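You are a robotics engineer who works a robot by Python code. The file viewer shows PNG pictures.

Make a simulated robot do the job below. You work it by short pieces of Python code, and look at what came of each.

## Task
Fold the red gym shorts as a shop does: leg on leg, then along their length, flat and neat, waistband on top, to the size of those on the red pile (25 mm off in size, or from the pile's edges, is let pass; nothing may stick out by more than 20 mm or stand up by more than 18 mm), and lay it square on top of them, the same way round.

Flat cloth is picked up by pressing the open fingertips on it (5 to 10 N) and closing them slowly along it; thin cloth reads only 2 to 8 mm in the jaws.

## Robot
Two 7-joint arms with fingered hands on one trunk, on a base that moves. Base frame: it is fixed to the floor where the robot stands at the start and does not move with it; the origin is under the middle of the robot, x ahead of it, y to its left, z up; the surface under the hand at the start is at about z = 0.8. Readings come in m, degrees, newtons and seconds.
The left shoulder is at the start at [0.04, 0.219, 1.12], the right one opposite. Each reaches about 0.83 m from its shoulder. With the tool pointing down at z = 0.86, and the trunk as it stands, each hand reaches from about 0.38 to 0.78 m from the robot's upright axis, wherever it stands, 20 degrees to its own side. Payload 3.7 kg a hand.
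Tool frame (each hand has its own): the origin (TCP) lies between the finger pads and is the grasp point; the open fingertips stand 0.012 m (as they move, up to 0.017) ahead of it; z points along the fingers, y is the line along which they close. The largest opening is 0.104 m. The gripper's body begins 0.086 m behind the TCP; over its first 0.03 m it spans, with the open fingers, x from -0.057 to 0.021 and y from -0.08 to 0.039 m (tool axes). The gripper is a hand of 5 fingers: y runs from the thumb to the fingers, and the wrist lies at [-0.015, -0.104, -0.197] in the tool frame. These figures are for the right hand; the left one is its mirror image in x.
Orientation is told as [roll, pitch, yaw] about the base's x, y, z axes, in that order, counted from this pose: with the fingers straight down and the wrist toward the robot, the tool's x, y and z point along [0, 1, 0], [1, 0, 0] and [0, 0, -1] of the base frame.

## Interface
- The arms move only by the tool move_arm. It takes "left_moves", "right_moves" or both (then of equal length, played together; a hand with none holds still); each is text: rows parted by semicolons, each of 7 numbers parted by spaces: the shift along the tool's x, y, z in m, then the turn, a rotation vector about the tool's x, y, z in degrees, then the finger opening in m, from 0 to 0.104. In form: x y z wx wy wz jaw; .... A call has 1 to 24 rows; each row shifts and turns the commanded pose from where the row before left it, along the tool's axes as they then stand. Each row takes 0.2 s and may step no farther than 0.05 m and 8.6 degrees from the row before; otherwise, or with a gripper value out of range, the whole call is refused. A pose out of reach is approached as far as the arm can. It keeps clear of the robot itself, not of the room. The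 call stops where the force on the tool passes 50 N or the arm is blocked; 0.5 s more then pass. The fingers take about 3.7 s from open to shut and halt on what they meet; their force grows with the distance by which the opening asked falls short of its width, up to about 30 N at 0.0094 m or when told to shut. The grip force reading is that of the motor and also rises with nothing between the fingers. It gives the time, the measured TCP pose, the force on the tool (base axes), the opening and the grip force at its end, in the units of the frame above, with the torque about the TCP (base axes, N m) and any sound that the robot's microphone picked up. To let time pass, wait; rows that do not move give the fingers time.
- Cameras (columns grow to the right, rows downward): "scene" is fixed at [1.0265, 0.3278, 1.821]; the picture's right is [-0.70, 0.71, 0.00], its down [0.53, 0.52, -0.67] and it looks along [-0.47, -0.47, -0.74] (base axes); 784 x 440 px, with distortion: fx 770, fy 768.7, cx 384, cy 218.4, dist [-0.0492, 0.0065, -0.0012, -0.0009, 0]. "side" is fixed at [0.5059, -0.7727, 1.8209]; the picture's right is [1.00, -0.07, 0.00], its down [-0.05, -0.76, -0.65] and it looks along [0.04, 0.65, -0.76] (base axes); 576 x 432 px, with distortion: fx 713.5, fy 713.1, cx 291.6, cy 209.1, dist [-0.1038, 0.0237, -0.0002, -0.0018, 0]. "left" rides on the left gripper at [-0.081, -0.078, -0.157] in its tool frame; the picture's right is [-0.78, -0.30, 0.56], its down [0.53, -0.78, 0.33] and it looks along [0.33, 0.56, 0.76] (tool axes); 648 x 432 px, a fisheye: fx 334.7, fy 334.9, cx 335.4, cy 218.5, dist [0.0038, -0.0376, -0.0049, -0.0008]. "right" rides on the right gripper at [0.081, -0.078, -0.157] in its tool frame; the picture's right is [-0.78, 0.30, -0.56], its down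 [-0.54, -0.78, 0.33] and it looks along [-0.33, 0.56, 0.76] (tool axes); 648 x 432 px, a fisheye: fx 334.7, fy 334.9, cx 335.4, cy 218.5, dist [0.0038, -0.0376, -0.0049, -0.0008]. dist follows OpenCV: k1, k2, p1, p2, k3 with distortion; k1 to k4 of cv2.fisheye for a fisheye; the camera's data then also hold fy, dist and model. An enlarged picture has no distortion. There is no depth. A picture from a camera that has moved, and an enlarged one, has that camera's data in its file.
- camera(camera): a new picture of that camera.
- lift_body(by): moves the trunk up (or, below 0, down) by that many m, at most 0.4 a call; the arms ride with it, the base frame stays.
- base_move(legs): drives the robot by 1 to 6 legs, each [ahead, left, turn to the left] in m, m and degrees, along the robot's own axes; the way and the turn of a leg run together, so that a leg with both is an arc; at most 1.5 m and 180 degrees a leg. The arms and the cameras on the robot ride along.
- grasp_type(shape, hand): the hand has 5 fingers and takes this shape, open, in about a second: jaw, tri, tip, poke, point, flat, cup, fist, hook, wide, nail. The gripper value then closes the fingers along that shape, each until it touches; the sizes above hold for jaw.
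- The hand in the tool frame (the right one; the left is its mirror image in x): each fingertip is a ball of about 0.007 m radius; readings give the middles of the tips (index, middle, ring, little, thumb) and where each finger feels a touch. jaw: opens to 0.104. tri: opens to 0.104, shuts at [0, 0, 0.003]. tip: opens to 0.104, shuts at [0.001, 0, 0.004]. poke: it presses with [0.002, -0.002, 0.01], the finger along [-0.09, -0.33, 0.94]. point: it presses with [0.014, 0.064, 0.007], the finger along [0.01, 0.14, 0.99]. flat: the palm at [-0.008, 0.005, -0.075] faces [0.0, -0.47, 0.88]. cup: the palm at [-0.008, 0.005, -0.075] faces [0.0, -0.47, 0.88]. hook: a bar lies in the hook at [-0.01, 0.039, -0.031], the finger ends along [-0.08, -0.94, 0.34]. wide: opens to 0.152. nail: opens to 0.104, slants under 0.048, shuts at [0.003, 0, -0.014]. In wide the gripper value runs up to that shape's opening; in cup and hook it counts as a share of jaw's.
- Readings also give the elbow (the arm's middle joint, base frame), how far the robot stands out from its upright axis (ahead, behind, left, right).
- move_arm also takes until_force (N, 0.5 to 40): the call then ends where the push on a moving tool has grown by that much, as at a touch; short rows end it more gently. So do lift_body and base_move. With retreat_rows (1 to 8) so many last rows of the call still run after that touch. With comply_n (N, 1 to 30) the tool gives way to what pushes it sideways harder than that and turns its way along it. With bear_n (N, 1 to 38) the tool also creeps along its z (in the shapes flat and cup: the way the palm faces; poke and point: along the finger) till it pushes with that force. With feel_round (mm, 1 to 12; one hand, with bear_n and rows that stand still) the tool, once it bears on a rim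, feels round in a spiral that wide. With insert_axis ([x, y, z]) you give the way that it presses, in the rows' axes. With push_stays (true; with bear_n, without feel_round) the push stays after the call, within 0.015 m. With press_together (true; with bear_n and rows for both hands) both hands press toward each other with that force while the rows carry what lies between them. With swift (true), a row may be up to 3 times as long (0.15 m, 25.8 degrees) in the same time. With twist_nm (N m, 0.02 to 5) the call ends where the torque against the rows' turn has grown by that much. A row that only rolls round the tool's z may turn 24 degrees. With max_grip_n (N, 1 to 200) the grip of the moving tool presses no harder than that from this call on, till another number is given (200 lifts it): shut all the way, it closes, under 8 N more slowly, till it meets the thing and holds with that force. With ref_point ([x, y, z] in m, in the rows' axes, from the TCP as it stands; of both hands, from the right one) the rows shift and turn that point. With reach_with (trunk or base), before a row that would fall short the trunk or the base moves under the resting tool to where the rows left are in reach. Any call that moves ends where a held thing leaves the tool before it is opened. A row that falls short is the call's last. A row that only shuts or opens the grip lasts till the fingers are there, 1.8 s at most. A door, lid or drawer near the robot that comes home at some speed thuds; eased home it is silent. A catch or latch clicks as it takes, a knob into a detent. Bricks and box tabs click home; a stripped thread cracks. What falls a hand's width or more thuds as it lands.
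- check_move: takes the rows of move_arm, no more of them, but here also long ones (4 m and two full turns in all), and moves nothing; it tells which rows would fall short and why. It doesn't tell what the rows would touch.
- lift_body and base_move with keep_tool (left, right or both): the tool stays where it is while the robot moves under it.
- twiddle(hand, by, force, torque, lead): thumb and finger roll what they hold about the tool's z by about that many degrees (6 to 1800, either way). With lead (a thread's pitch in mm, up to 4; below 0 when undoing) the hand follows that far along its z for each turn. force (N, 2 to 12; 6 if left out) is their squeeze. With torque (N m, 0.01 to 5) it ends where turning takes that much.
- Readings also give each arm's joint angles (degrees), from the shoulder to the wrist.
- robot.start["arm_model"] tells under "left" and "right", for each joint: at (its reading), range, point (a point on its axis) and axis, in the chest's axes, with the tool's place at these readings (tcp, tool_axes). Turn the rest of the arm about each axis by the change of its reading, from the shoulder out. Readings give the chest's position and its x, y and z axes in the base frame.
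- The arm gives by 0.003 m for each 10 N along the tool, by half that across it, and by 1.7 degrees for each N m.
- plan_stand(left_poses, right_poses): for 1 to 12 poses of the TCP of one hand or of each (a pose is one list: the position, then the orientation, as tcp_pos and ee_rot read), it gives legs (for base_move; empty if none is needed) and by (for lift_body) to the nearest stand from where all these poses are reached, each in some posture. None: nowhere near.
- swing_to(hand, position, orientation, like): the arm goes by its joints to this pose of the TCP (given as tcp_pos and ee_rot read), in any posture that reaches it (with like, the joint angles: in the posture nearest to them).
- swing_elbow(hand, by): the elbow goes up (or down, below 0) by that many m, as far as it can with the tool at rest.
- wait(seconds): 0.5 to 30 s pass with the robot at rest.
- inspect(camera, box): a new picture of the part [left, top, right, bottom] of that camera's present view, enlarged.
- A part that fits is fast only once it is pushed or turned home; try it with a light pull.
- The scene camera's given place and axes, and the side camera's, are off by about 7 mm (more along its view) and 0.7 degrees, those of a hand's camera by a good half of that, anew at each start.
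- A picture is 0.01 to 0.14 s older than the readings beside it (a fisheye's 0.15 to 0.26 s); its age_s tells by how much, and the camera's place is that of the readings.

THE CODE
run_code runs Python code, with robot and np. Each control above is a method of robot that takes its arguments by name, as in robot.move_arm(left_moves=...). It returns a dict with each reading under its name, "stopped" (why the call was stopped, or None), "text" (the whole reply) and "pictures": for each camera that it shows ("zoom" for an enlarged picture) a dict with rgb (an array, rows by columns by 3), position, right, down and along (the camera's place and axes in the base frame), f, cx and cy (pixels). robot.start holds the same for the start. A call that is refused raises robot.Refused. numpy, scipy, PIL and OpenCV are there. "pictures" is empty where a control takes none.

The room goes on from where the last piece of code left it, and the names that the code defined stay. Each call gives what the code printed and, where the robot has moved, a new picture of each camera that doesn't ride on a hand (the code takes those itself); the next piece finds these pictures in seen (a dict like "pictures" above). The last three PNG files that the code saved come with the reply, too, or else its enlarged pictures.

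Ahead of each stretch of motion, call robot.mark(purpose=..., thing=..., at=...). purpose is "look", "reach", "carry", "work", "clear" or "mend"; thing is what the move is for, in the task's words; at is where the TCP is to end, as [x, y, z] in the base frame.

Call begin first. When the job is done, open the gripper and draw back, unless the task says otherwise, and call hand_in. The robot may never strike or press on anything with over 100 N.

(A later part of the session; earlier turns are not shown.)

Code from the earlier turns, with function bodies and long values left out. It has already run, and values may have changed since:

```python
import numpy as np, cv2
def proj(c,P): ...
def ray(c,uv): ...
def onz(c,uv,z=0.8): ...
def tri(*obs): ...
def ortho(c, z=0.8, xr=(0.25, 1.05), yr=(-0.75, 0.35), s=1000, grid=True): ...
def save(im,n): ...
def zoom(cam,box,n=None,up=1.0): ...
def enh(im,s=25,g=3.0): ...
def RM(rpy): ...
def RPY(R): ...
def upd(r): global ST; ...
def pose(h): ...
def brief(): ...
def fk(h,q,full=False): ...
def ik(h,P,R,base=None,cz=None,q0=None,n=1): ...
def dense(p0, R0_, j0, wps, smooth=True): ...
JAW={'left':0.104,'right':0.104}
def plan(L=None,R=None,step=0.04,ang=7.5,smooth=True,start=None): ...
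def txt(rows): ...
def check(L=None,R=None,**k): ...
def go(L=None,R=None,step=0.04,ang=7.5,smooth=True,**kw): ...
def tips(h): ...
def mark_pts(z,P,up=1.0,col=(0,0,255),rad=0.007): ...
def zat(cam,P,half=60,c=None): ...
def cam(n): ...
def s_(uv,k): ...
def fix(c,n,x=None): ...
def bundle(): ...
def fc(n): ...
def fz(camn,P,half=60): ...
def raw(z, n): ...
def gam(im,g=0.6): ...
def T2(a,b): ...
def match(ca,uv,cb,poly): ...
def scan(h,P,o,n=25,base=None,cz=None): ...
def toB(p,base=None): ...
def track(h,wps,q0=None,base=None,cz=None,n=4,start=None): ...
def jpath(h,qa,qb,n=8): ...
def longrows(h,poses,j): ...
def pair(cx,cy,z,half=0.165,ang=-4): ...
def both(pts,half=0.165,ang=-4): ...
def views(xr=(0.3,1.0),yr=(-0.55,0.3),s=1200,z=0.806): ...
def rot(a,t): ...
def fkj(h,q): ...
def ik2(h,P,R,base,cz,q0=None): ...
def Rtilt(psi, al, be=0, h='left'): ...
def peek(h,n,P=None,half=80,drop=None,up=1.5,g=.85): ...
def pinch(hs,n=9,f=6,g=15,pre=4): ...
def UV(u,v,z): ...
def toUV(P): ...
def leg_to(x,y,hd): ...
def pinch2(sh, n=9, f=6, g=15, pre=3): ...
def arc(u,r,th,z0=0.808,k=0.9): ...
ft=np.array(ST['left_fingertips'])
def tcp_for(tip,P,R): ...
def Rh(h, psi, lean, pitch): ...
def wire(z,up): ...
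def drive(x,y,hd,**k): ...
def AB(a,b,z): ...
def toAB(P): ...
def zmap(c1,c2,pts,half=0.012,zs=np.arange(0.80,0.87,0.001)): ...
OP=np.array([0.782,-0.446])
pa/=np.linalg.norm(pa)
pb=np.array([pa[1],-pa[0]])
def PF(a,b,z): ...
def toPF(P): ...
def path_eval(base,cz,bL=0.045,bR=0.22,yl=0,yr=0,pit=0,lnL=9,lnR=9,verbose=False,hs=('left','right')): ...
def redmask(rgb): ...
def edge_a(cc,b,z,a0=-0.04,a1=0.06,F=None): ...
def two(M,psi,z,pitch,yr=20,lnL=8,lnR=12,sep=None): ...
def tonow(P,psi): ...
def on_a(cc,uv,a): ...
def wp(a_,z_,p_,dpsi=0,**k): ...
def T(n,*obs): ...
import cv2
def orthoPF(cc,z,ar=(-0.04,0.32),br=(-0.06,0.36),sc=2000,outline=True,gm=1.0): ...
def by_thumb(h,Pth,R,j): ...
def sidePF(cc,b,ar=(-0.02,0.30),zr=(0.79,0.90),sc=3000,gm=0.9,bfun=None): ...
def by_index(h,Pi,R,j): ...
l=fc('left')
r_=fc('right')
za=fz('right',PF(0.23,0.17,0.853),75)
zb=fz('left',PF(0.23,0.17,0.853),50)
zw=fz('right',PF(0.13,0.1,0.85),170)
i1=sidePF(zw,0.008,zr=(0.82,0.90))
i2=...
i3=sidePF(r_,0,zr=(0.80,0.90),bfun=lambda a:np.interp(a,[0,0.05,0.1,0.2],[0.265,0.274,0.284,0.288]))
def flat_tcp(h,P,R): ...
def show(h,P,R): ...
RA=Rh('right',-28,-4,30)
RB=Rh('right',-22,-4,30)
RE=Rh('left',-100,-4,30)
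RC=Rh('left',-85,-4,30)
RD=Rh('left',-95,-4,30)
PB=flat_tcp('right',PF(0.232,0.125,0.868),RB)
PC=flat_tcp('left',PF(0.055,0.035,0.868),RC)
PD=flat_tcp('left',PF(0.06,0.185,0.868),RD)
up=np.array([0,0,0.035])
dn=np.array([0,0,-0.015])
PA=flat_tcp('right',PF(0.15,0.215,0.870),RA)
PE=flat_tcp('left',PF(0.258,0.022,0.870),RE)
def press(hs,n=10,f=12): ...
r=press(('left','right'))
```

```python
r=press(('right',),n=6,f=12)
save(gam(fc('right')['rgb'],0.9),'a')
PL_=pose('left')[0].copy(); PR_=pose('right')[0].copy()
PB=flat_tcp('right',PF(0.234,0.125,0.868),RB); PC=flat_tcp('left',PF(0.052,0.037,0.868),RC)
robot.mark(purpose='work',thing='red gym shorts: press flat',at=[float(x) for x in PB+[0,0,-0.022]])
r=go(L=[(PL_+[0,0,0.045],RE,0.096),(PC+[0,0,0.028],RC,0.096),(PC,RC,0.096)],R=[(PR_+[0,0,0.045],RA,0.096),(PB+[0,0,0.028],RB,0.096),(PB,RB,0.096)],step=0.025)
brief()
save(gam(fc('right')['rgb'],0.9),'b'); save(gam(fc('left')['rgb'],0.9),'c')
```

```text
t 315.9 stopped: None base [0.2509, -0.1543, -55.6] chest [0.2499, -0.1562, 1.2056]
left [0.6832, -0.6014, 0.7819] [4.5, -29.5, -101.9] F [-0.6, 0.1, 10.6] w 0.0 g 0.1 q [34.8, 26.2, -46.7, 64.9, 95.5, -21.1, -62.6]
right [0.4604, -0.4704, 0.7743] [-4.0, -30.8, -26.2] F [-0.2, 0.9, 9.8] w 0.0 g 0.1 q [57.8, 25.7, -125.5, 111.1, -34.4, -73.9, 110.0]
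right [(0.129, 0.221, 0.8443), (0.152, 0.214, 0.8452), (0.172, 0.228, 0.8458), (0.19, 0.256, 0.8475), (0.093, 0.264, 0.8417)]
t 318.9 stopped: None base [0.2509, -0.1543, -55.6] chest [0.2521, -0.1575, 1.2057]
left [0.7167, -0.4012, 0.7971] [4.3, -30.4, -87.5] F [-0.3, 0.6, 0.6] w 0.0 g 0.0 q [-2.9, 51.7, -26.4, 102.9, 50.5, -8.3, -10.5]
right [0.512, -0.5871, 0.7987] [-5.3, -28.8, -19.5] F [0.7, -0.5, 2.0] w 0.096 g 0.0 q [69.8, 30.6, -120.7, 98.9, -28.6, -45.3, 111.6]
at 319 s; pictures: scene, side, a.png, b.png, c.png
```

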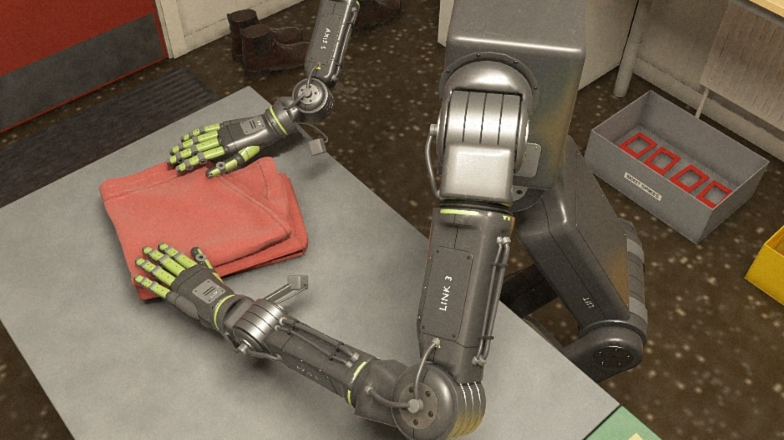

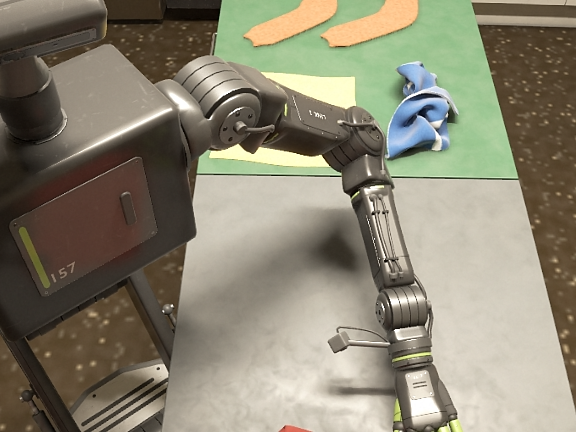

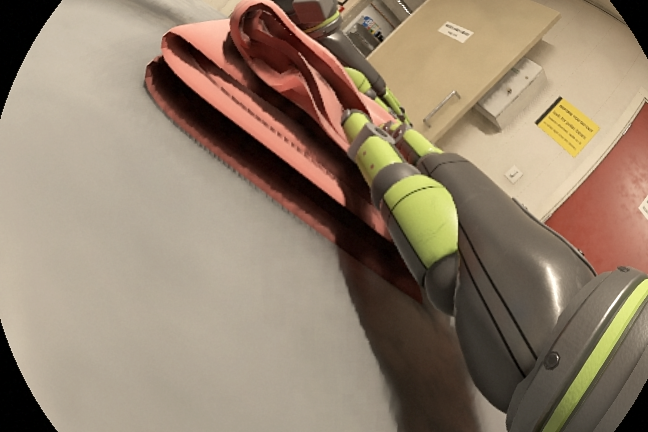

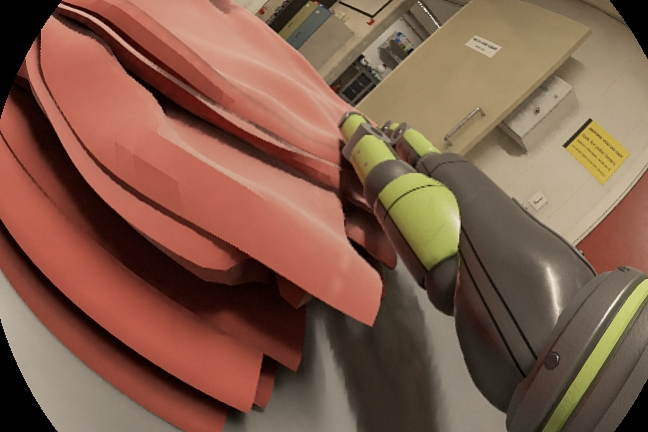

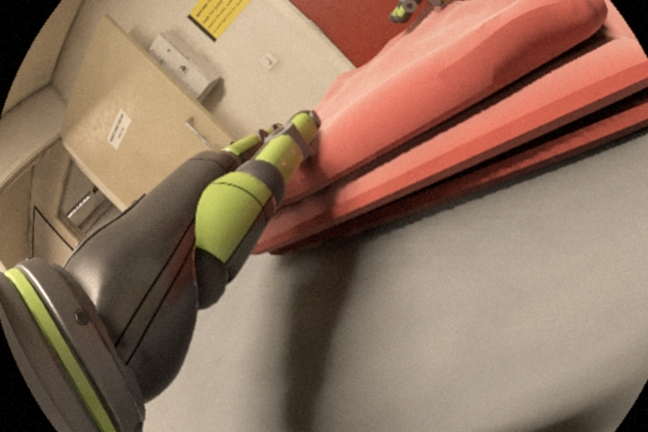

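```python
r=press(('left','right'),n=11,f=12)
save(gam(fc('right')['rgb'],0.9),'a'); save(gam(fc('left')['rgb'],0.9),'b')
```

```text
t 321.6 stopped: None base [0.2509, -0.1543, -55.6] chest [0.2498, -0.1555, 1.2056]
left [0.717, -0.4032, 0.7776] [4.2, -31.4, -87.5] F [-2.4, -0.2, 11.6] w 0.0 g 0.0 q [0.7, 52.1, -33.3, 98.1, 52.3, -2.1, -11.2]
right [0.5115, -0.5874, 0.7789] [-4.9, -29.5, -19.6] F [0.0, 0.6, 9.5] w 0.096 g 0.0 q [65.9, 29.8, -119.1, 94.5, -33.2, -43.7, 114.2]
left [(0.052, 0.062, 0.8485), (0.052, 0.036, 0.8509), (0.034, 0.02, 0.852), (0.003, 0.01, 0.8508), (0.022, 0.106, 0.8453)]
right [(0.211, 0.133, 0.8473), (0.235, 0.123, 0.8491), (0.255, 0.132, 0.8495), (0.277, 0.16, 0.8518), (0.181, 0.177, 0.845)]
at 322 s; pictures: scene, side, a.png, b.png
```

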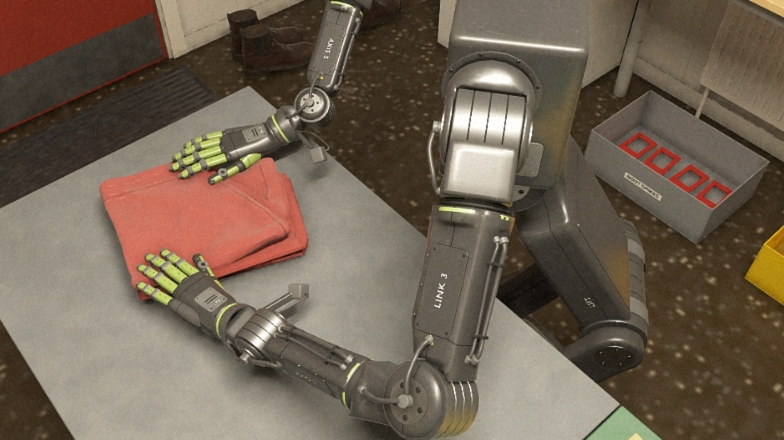

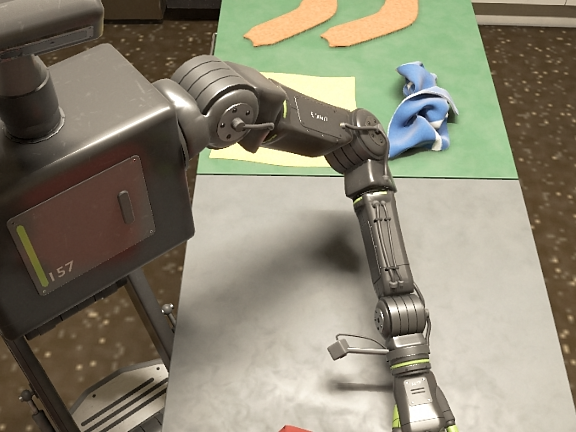

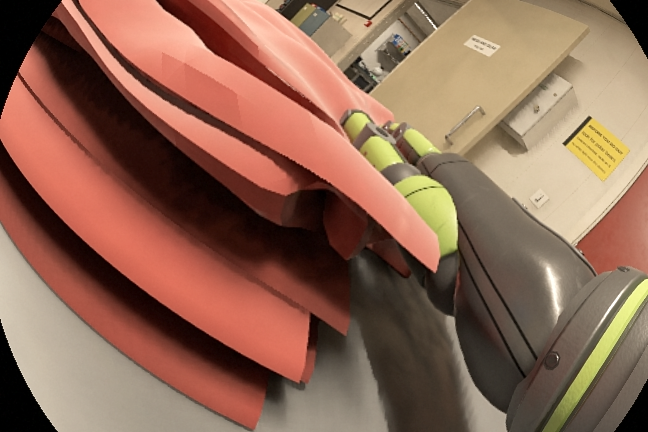

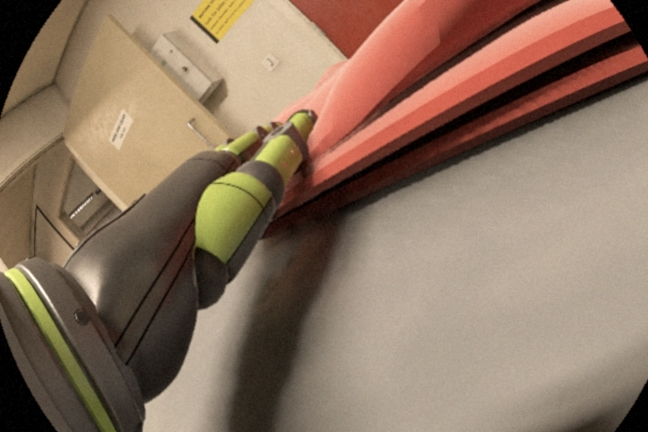

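```python
PL_=pose('left')[0].copy(); PR_=pose('right')[0].copy()
RD=Rh('left',-90,-4,28)
PD=flat_tcp('left',PF(0.052,0.18,0.875),RD); show('left',PD,RD)
Pv=PF(0.265,0.29,0.835)
Ls=[(PL_+[0,0,0.048],RC,0.096),(PD+[0,0,0.02],RD,0.096),(PD,RD,0.096)]
Rs=[(PR_+[0,0,0.05],RB,0.096),(PF(0.255,0.265,0.838),RB,0.096),(Pv,RB,0.096)]
o=check(L=Ls,R=Rs)
robot.mark(purpose='work',thing='red gym shorts: press flat',at=[float(x) for x in PD+[0,0,-0.028]])
r=go(L=Ls,R=Rs,step=0.025); brief()
r=press(('left',),n=12,f=12)
r_=fc('right')
save(gam(r_['rgb'],0.9),'a'); save(gam(fc('left')['rgb'],0.9),'b')
```

```text
(0.05, 0.205, 0.876) (0.052, 0.18, 0.875) (0.034, 0.164, 0.872) (0.004, 0.153, 0.876) (0.018, 0.253, 0.875) (-0.054, 0.223, 0.882) (-0.127, 0.347, 0.91) (-0.199, 0.273, 0.939) 
7 rows: every row is in reach
left fingertips at the last pose, as now bent (base frame): [[0.572, -0.424, 0.871], [0.595, -0.435, 0.872], [0.617, -0.426, 0.875], [0.639, -0.401, 0.877], [0.544, -0.379, 0.871]]
right fingertips at the last pose, as now bent (base frame): [[0.491, -0.607, 0.899], [0.493, -0.632, 0.901], [0.475, -0.648, 0.903], [0.444, -0.66, 0.904], [0.46, -0.563, 0.898]]
t 324.3 stopped: None base [0.2509, -0.1543, -55.6] chest [0.25, -0.1568, 1.2057]
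left [0.5882, -0.3494, 0.8072] [4.7, -26.7, -92.0] F [-0.1, 0.5, 0.6] w 0.0 g 0.1 q [-25.9, 40.5, -14.1, 124.6, 29.3, -21.8, -6.7]
right [0.4178, -0.5945, 0.8321] [-4.6, -29.4, -19.7] F [0.6, 0.0, 2.0] w 0.096 g 0.1 q [72.2, 49.1, -122.8, 114.4, -36.4, -43.2, 111.4]
t 327.2 stopped: None base [0.2509, -0.1543, -55.6] chest [0.2498, -0.1562, 1.206]
left [0.59, -0.3493, 0.7799] [4.3, -28.0, -91.8] F [-0.2, 0.5, 10.3] w 0.096 g 0.2 q [-24.7, 40.9, -17.7, 118.5, 30.3, -14.5, -8.2]
right [0.4178, -0.5947, 0.8316] [-4.7, -29.3, -19.7] F [0.5, -0.3, 1.7] w 0.096 g 0.1 q [72.2, 49.0, -122.8, 114.2, -36.4, -43.2, 111.4]
left [(0.05, 0.203, 0.8469), (0.052, 0.178, 0.8483), (0.037, 0.161, 0.8494), (0.004, 0.15, 0.8577), (0.017, 0.246, 0.8461)]
at 327 s; pictures: scene, side, a.png, b.png
```

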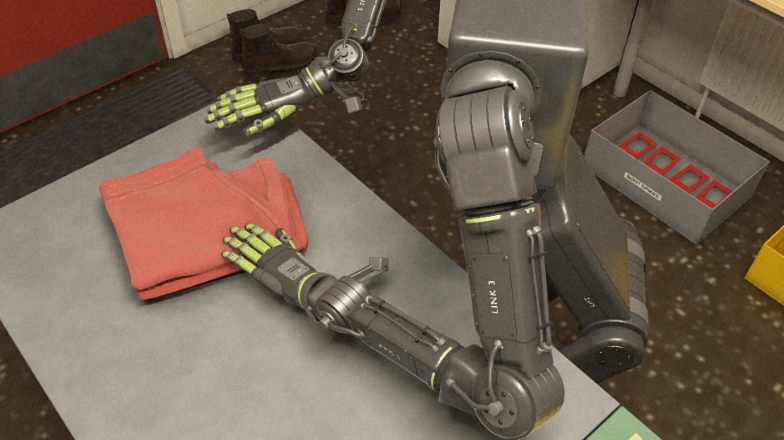

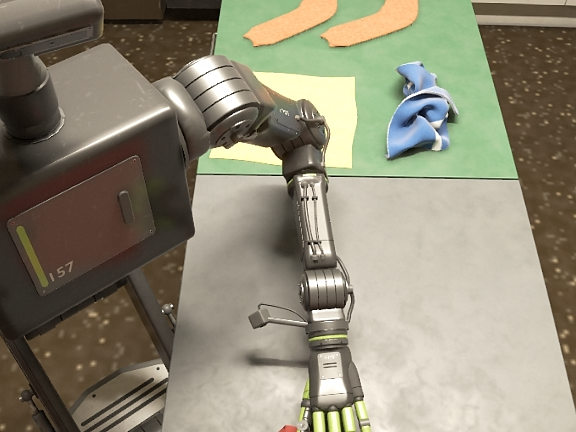

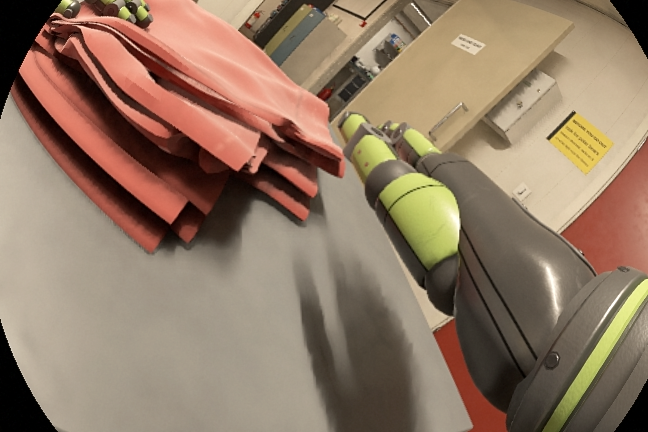

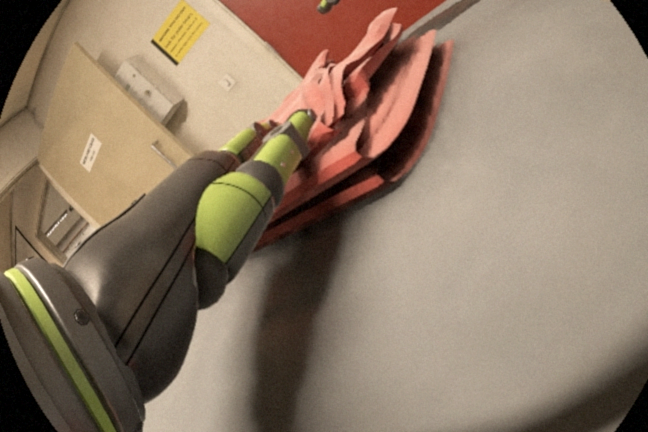

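```python
PL_=pose('left')[0].copy()
Pl=PF(-0.15,0.02,0.84); Rl=Rh('left',-75,0,28)
Ls=[(PL_+[0,0,0.05],RD,0.096),(Pl,Rl,0.096)]
o=check(L=Ls)
robot.mark(purpose='clear',thing='red gym shorts on the pile',at=[float(x) for x in Pl])
r=go(L=Ls,step=0.025); brief()
l=fc('left'); r_=fc('right'); c=fc('scene')
zc=fz('scene',PF(0.135,0.15,0.84),115); save(zc['rgb'],'a')
zl=fz('left',PF(0.05,0.14,0.845),190); save(gam(zl['rgb'],0.9),'b')
zr=fz('right',PF(0.15,0.22,0.845),170); save(gam(zr['rgb'],0.9),'c')
print(toPF(l['position']),l['position'][2],toPF(r_['position']),r_['position'][2])
```

```text
10 rows: every row is in reach
left fingertips at the last pose, as now bent (base frame): [[0.823, -0.375, 0.902], [0.848, -0.379, 0.902], [0.865, -0.364, 0.902], [0.881, -0.334, 0.905], [0.784, -0.338, 0.903]]
t 330.5 stopped: None base [0.2509, -0.1543, -55.6] chest [0.2511, -0.1563, 1.2057]
left [0.8161, -0.2987, 0.8367] [0.8, -27.0, -75.3] F [-0.4, 0.2, 0.5] w 0.0 g 0.1 q [-22.0, 73.8, -12.0, 103.5, 56.0, 2.5, 7.3]
right [0.4184, -0.5947, 0.8316] [-4.7, -29.3, -19.7] F [0.5, 0.1, 1.8] w 0.096 g 0.1 q [72.2, 49.1, -122.8, 114.4, -36.3, -43.2, 111.3]
[-0.217  0.171] 0.9366825084624223 [0.173 0.433] 0.9244507565200644
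at 331 s; pictures: scene, side, a.png, b.png, c.png
```

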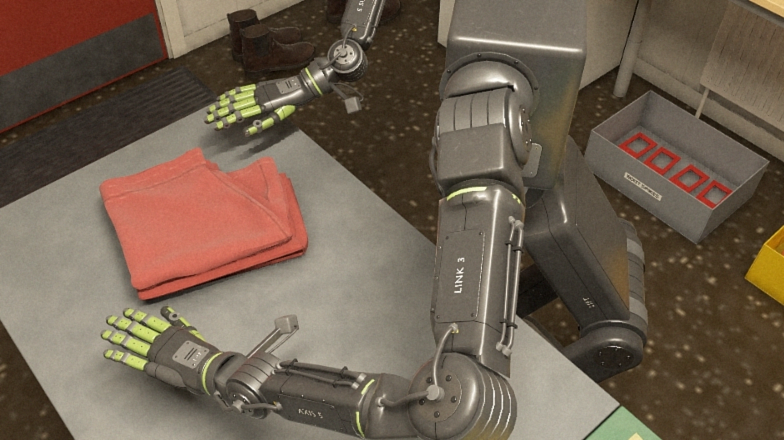

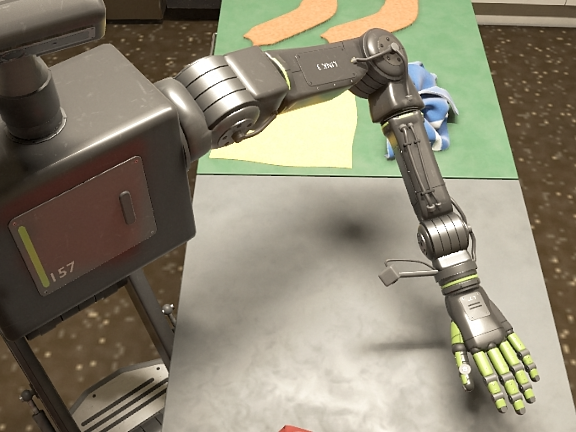

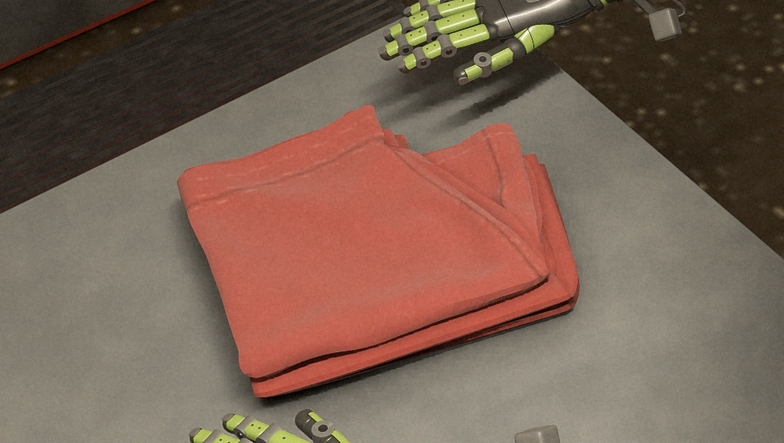

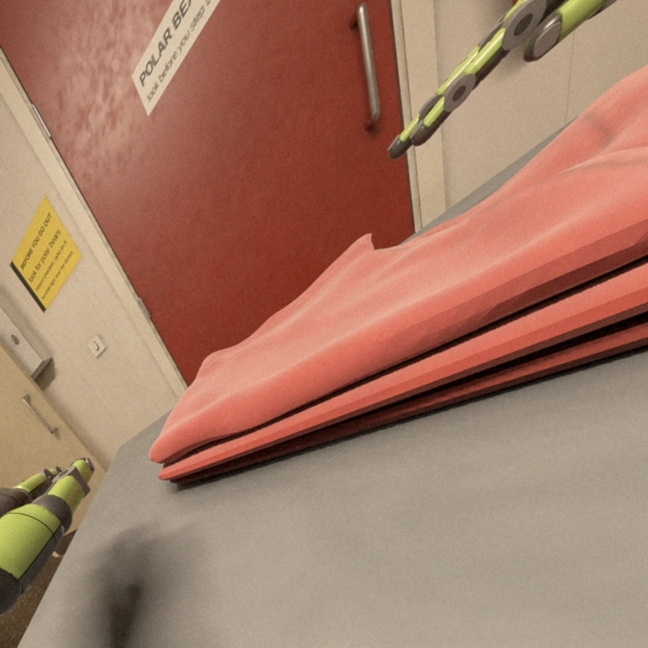

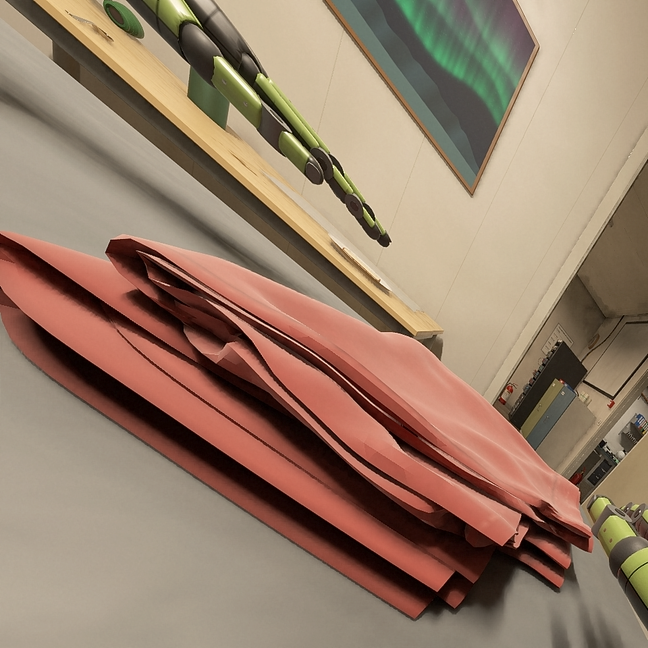

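```python
def cams_at(P,hs=(45,60,35)):
    return fz('right',P,hs[0]),fz('left',P,hs[1]),fz('scene',P,hs[2])
za,zb,zc1=cams_at(PF(0.25,0.17,0.858),(40,30,28))
ya,yb,yc=cams_at(PF(0.16,0.275,0.855),(70,45,35))
def sq(im,h=443): 
    return cv2.resize(im,(int(im.shape[1]*h/im.shape[0]),h))
save(gam(za['rgb'],0.9),'a'); save(gam(zb['rgb'],0.9),'b'); save(zc1['rgb'],'c')
```

```text
at 331 s; pictures: a.png, b.png, c.png
```

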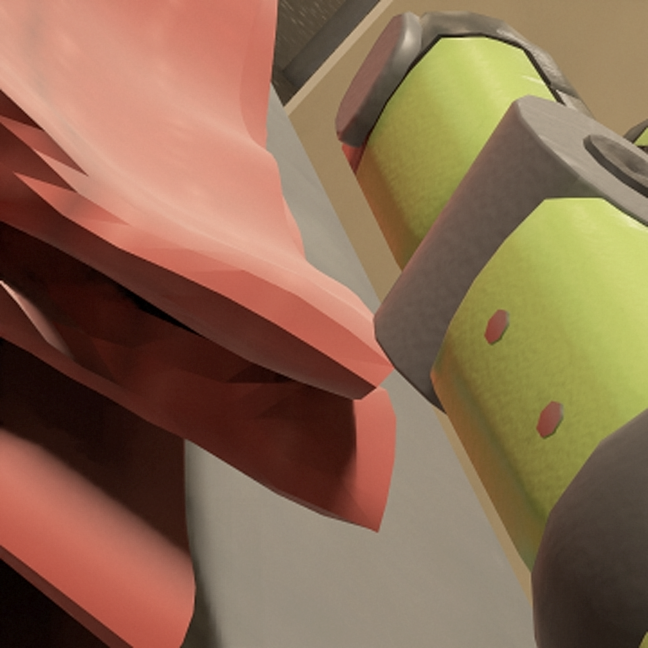

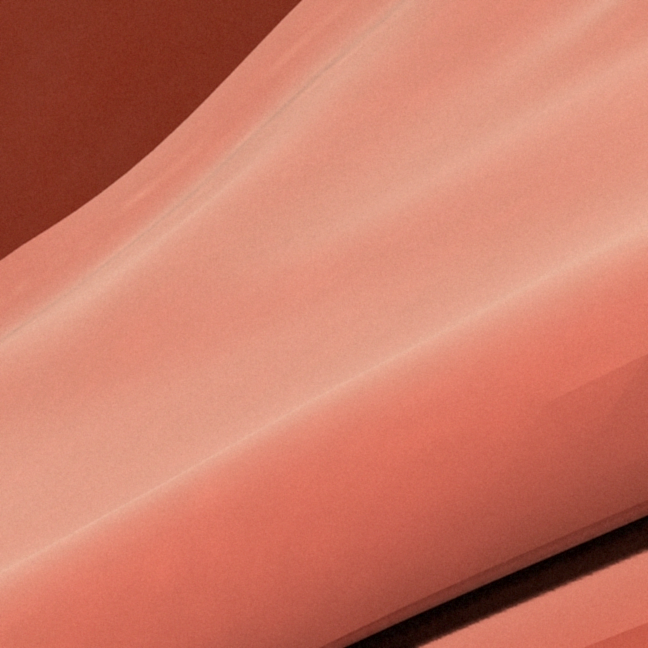

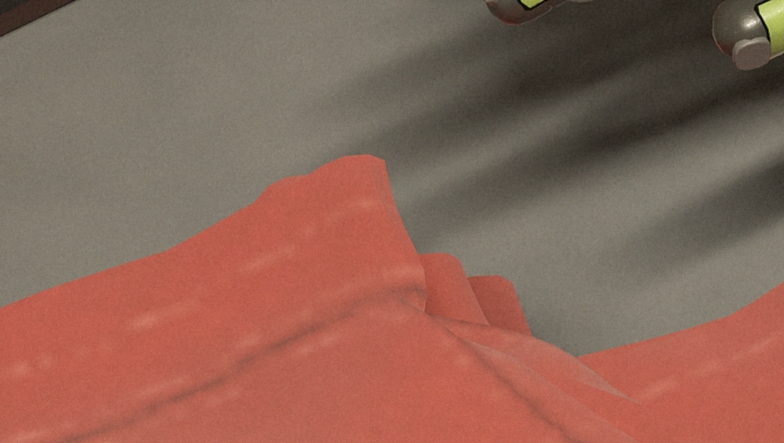

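```python
save(gam(ya['rgb'],0.9),'a'); save(gam(yb['rgb'],0.9),'b'); save(yc['rgb'],'c')
```

```text
at 331 s; pictures: a.png, b.png, c.png
```

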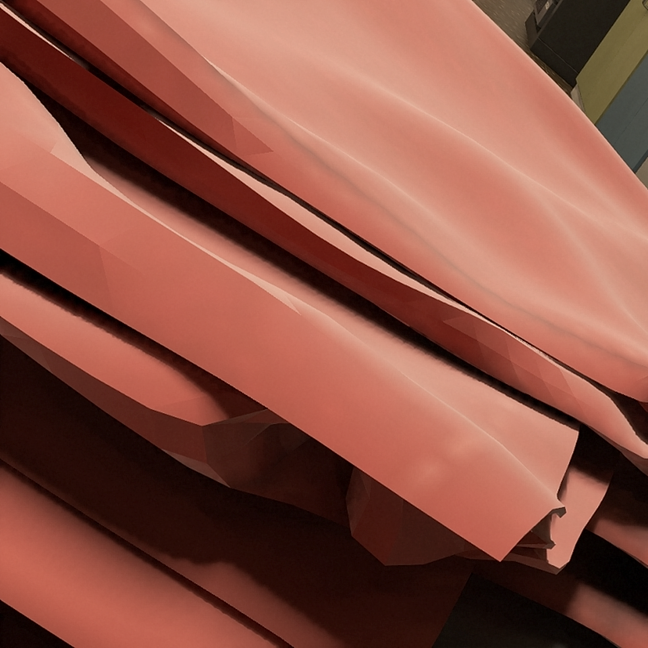

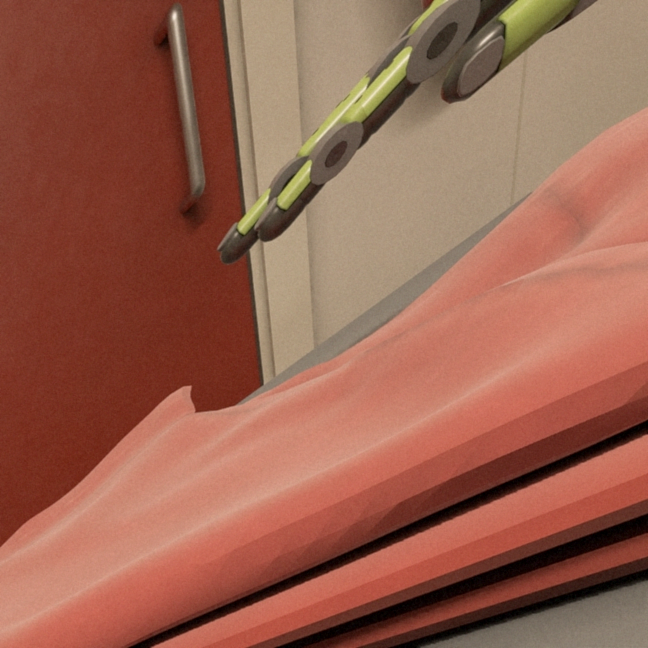

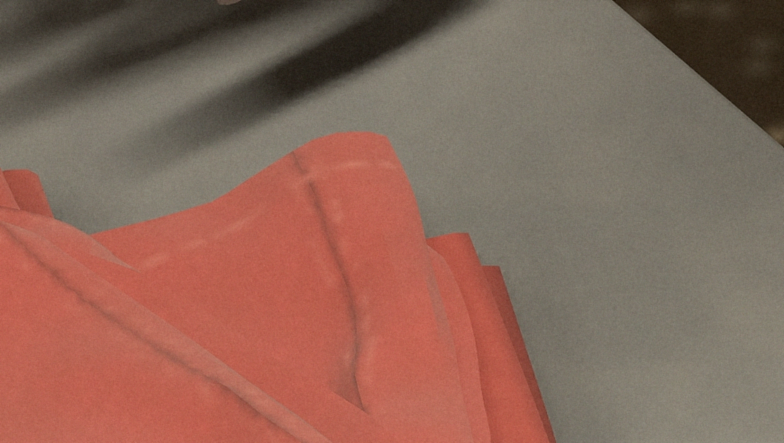

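```python
T('L1 tip',(za,(388,372)),(yb,(189,387)),(zc1,(384,159)))
T('L1 tip r/s',(za,(388,372)),(zc1,(384,159)))
T('L1 top',(za,(365,305)),(zc1,(350,155)))
T('hem corner',(ya,(500,560)),(yc,(392,145)))
T('hem crest',(ya,(563,508)),(yc,(335,133)))
T('pile leg corner',(zr,(456,609)),(yc,(468,234)))
T('pile leg corner top',(zr,(474,583)),(yc,(468,234)))
T('fold outer',(zr,(108,245)),(zc,(548,276)))
T('fold centre',(zl,(150,458)),(zc,(241,372)))
T('pile FL',(zl,(160,477)),(zc,(255,397)))
T('band centre',(zl,(207,356)),(zc,(181,176)))
def frontPF(cc,a,br=(-0.03,0.33),zr_=(0.80,0.89),sc=2600):
    W_=int((br[1]-br[0])*sc); H_=int((zr_[1]-zr_[0])*sc)
    bb,zz=np.meshgrid(br[0]+np.arange(W_)/sc, zr_[1]-np.arange(H_)/sc); aa=np.full(bb.shape,a)
    P=np.stack([OP[0]+aa*pa[0]+bb*pb[0],OP[1]+aa*pa[1]+bb*pb[1],zz],-1).reshape(-1,3)
    uv=np.asarray(proj(cc,P)).reshape(H_,W_,2).astype(np.float32)
    im=np.ascontiguousarray(cv2.remap(np.ascontiguousarray(cc['rgb']),uv[...,0],uv[...,1],cv2.INTER_CUBIC))
    for z in np.arange(0.80,0.89,0.01):
        y=int((zr_[1]-z)*sc)
        if abs(z*50-round(z*50))<1e-6: cv2.line(im,(0,y),(W_,y),(0,255,255),1)
        cv2.putText(im,'%.2f'%z,(0,y),0,0.4,(0,0,255),1)
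    for b in np.arange(0,0.31,0.05): cv2.putText(im,'%.2f'%b,(int((b-br[0])*sc),H_-4),0,0.4,(0,0,255),1)
    return im
save(np.vstack([frontPF(l,0.012),frontPF(l,0.185),frontPF(l,0.255)]),'a')
save(orthoPF(zc,0.853,gm=1.0),'b')
save(np.vstack([sidePF(r_,0.008,zr=(0.82,0.89)),sidePF(r_,0,zr=(0.82,0.89),bfun=lambda a:np.interp(a,[0,0.012,0.12,0.2,0.22,0.27],[0.265,0.262,0.222,0.187,0.181,0.185])),sidePF(r_,0,zr=(0.80,0.89),bfun=lambda a:np.interp(a,[0,0.05,0.1,0.2],[0.265,0.274,0.284,0.288]))]),'c')
```

```text
L1 tip [0.256 0.183] 0.8632 [0.001  0.0019 0.0022]
L1 tip r/s [0.256 0.181] 0.863 [0.0011 0.0011]
L1 top [0.252 0.173] 0.8669 [0.0035 0.0035]
hem corner [0.187 0.293] 0.8522 [0.0005 0.0005]
hem crest [0.191 0.278] 0.8582 [0.0014 0.0014]
pile leg corner [0.187 0.31 ] 0.8113 [0.0015 0.0015]
pile leg corner top [0.182 0.306] 0.8241 [0.0072 0.0072]
fold outer [0.006 0.262] 0.8421 [0.0031 0.0031]
fold centre [ 0.015 -0.003] 0.8466 [0.0015 0.0015]
pile FL [0.003 0.001] 0.8251 [0.0022 0.0022]
band centre [0.251 0.004] 0.8588 [0.0075 0.0075]
at 331 s; pictures: a.png, b.png, c.png
```

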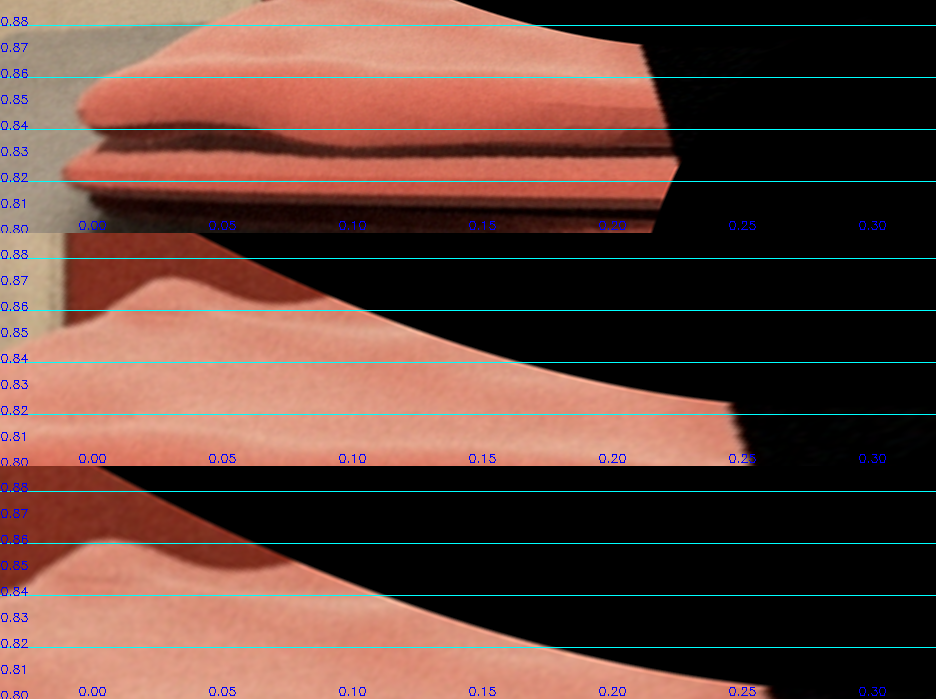

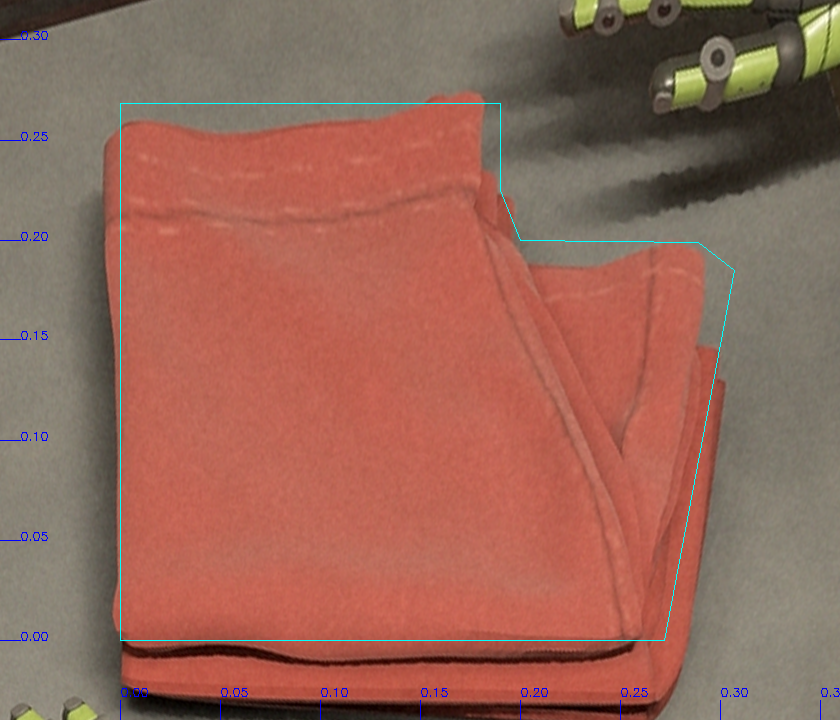

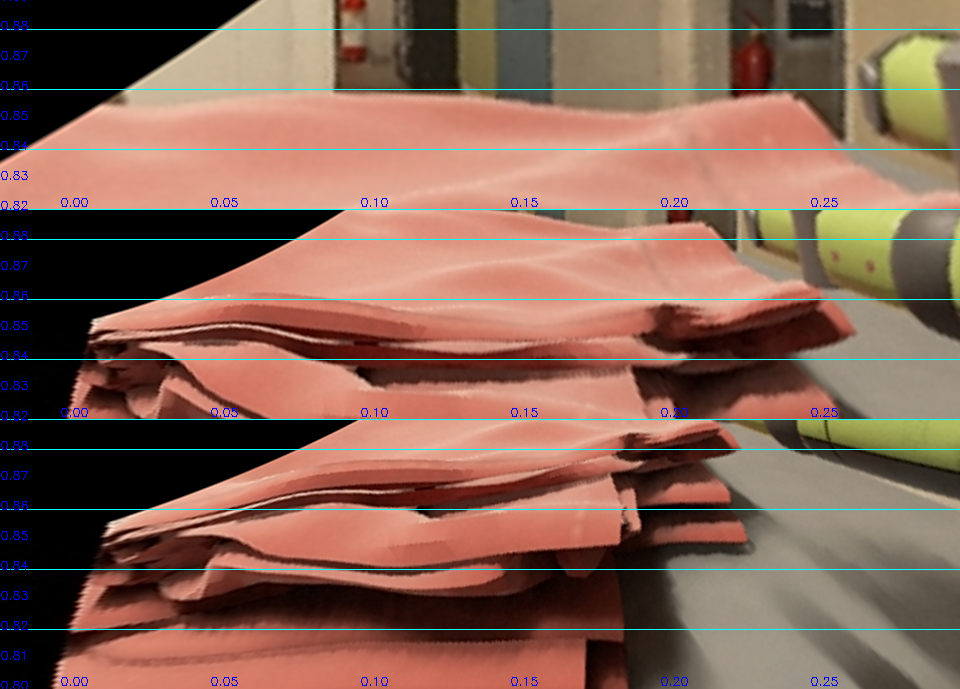

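```python
RB2=Rh('right',-22,-4,27); RC2=Rh('left',-98,-4,27)
PB2=flat_tcp('right',PF(0.252,0.168,0.878),RB2); PC2=flat_tcp('left',PF(0.026,0.098,0.876),RC2)
show('right',PB2,RB2); show('left',PC2,RC2)
Ls=[(PC2+[0.01,0.015,0.018],RC2,0.096),(PC2,RC2,0.096)]; Rs=[(PB2+[-0.005,0,0.014],RB2,0.096),(PB2,RB2,0.096)]
robot.mark(purpose='work',thing='red gym shorts: press flat',at=[float(x) for x in PB2+[0,0,-0.03]])
r=go(L=Ls,R=Rs,step=0.025); brief()
r=press(('left','right'),n=15,f=14)
save(gam(fc('right')['rgb'],0.9),'a'); save(gam(fc('left')['rgb'],0.9),'b'); save(fz('scene',PF(0.135,0.15,0.84),115)['rgb'],'c')
```

```text
(0.229, 0.178, 0.879) (0.252, 0.168, 0.878) (0.273, 0.18, 0.875) (0.293, 0.205, 0.88) (0.193, 0.224, 0.879) (0.245, 0.281, 0.887) (0.15, 0.39, 0.917) (0.243, 0.434, 0.947) 
(0.02, 0.122, 0.877) (0.026, 0.098, 0.876) (0.011, 0.08, 0.873) (-0.018, 0.064, 0.878) (-0.018, 0.166, 0.877) (-0.084, 0.126, 0.885) (-0.174, 0.238, 0.915) (-0.234, 0.155, 0.945) 
t 333.2 stopped: None base [0.2509, -0.1543, -55.6] chest [0.2515, -0.1568, 1.2061]
left [0.6861, -0.3523, 0.8158] [4.5, -26.8, -100.1] F [-0.4, 0.6, 0.3] w 0.0 g 0.0 q [11.9, 73.0, -53.9, 109.5, 36.2, 4.4, 14.5]
right [0.4618, -0.5879, 0.8181] [-4.4, -26.9, -19.9] F [0.5, -0.2, 1.6] w 0.096 g 0.0 q [72.6, 39.9, -122.1, 108.8, -27.9, -44.5, 108.9]
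t 336.7 stopped: None base [0.2509, -0.1543, -55.6] chest [0.25, -0.1562, 1.2061]
left [0.6885, -0.355, 0.775] [4.8, -28.8, -100.4] F [-0.1, -0.6, 12.2] w 0.0 g 0.0 q [12.7, 67.4, -58.0, 100.4, 33.2, 11.3, 13.8]
right [0.4598, -0.5906, 0.7736] [-4.3, -27.5, -19.9] F [0.3, -0.1, 5.5] w 0.0 g 0.0 q [64.5, 38.1, -119.2, 100.5, -36.4, -42.1, 113.5]
left [(0.021, 0.121, 0.8437), (0.027, 0.097, 0.8448), (0.013, 0.076, 0.8445), (-0.016, 0.061, 0.8474), (-0.017, 0.159, 0.8404)]
right [(0.233, 0.178, 0.8398), (0.255, 0.168, 0.8423), (0.276, 0.177, 0.8413), (0.298, 0.205, 0.8444), (0.203, 0.222, 0.8393)]
at 337 s; pictures: scene, side, a.png, b.png, c.png
```

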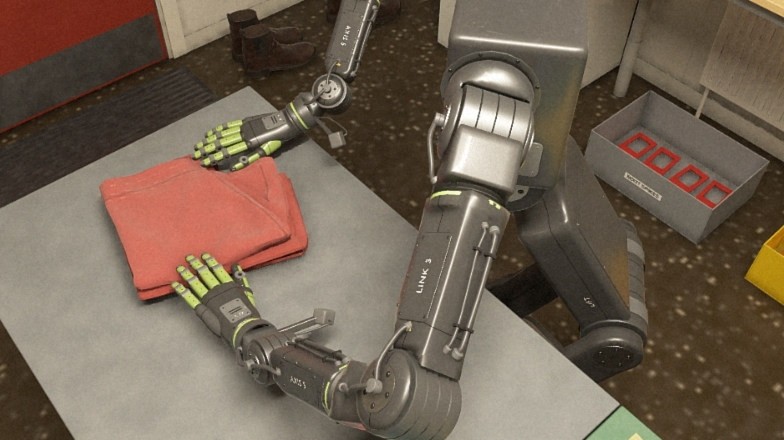

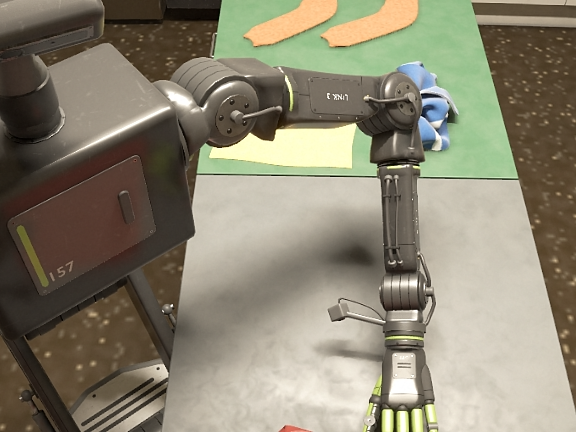

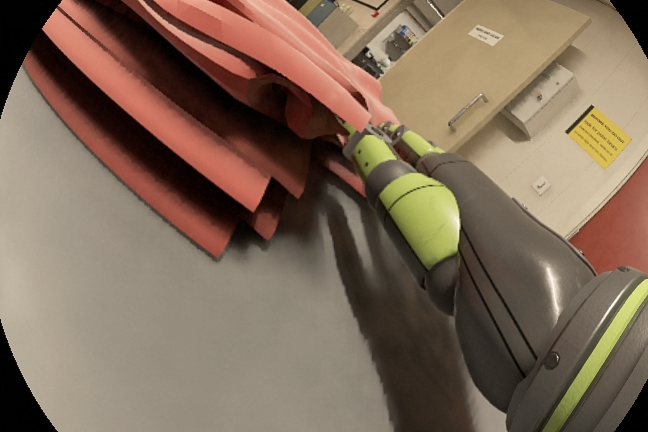

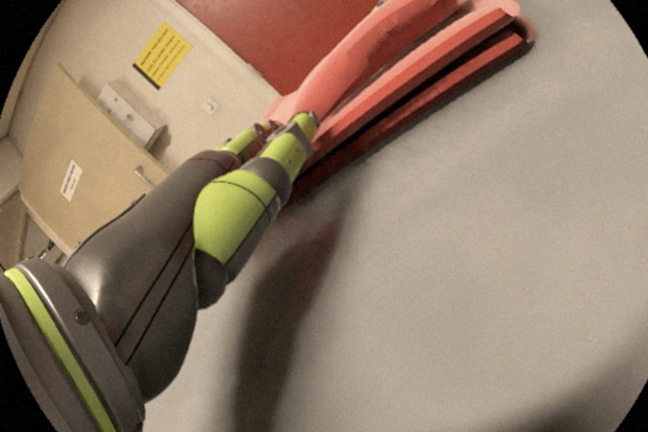

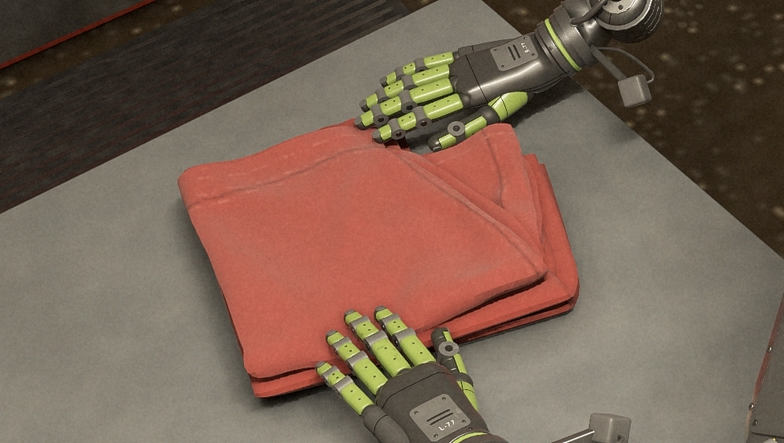

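```python
PL_=pose('left')[0].copy(); PR_=pose('right')[0].copy()
pa3=np.r_[pa,0]
Pl=PF(-0.17,0.05,0.85); Rl=Rh('left',-88,0,28)
Pv=PF(0.28,0.295,0.842)
Ls=[(PL_+[0,0,0.02],RC2,0.096),(PL_+[0,0,0.055]-0.005*pa3,RC2,0.096),(Pl,Rl,0.096)]
Rs=[(PR_+[0,0,0.02]+0.004*pa3,RB2,0.096),(PR_+[0,0,0.058]+0.012*pa3,RB2,0.096),(Pv,RB2,0.096)]
robot.mark(purpose='clear',thing='red gym shorts on the pile',at=[float(x) for x in Pl])
r=go(L=Ls,R=Rs,step=0.025); brief()
l=fc('left'); r_=fc('right'); c=fc('scene')
zc=fz('scene',PF(0.135,0.15,0.84),115); save(zc['rgb'],'a')
zl=fz('left',PF(0.05,0.14,0.845),190); save(gam(zl['rgb'],0.9),'b')
zr=fz('right',PF(0.15,0.22,0.845),170); save(gam(zr['rgb'],0.9),'c')
print(toPF(l['position']),l['position'][2],toPF(r_['position']),r_['position'][2])
```

```text
t 339.4 stopped: None base [0.2509, -0.1543, -55.6] chest [0.2515, -0.1564, 1.2059]
left [0.7933, -0.2689, 0.8454] [0.1, -26.0, -88.0] F [-0.2, 0.1, 0.2] w 0.0 g 0.0 q [2.7, 89.1, -48.9, 101.8, 38.2, 21.3, 29.6]
right [0.4091, -0.6065, 0.8396] [-4.7, -26.5, -19.8] F [0.4, -0.1, 1.7] w 0.0 g 0.0 q [75.1, 51.5, -122.6, 115.4, -30.5, -39.3, 107.3]
[-0.268  0.182] 0.9486374298536345 [0.187 0.433] 0.9390391142731664
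at 339 s; pictures: scene, side, a.png, b.png, c.png
```

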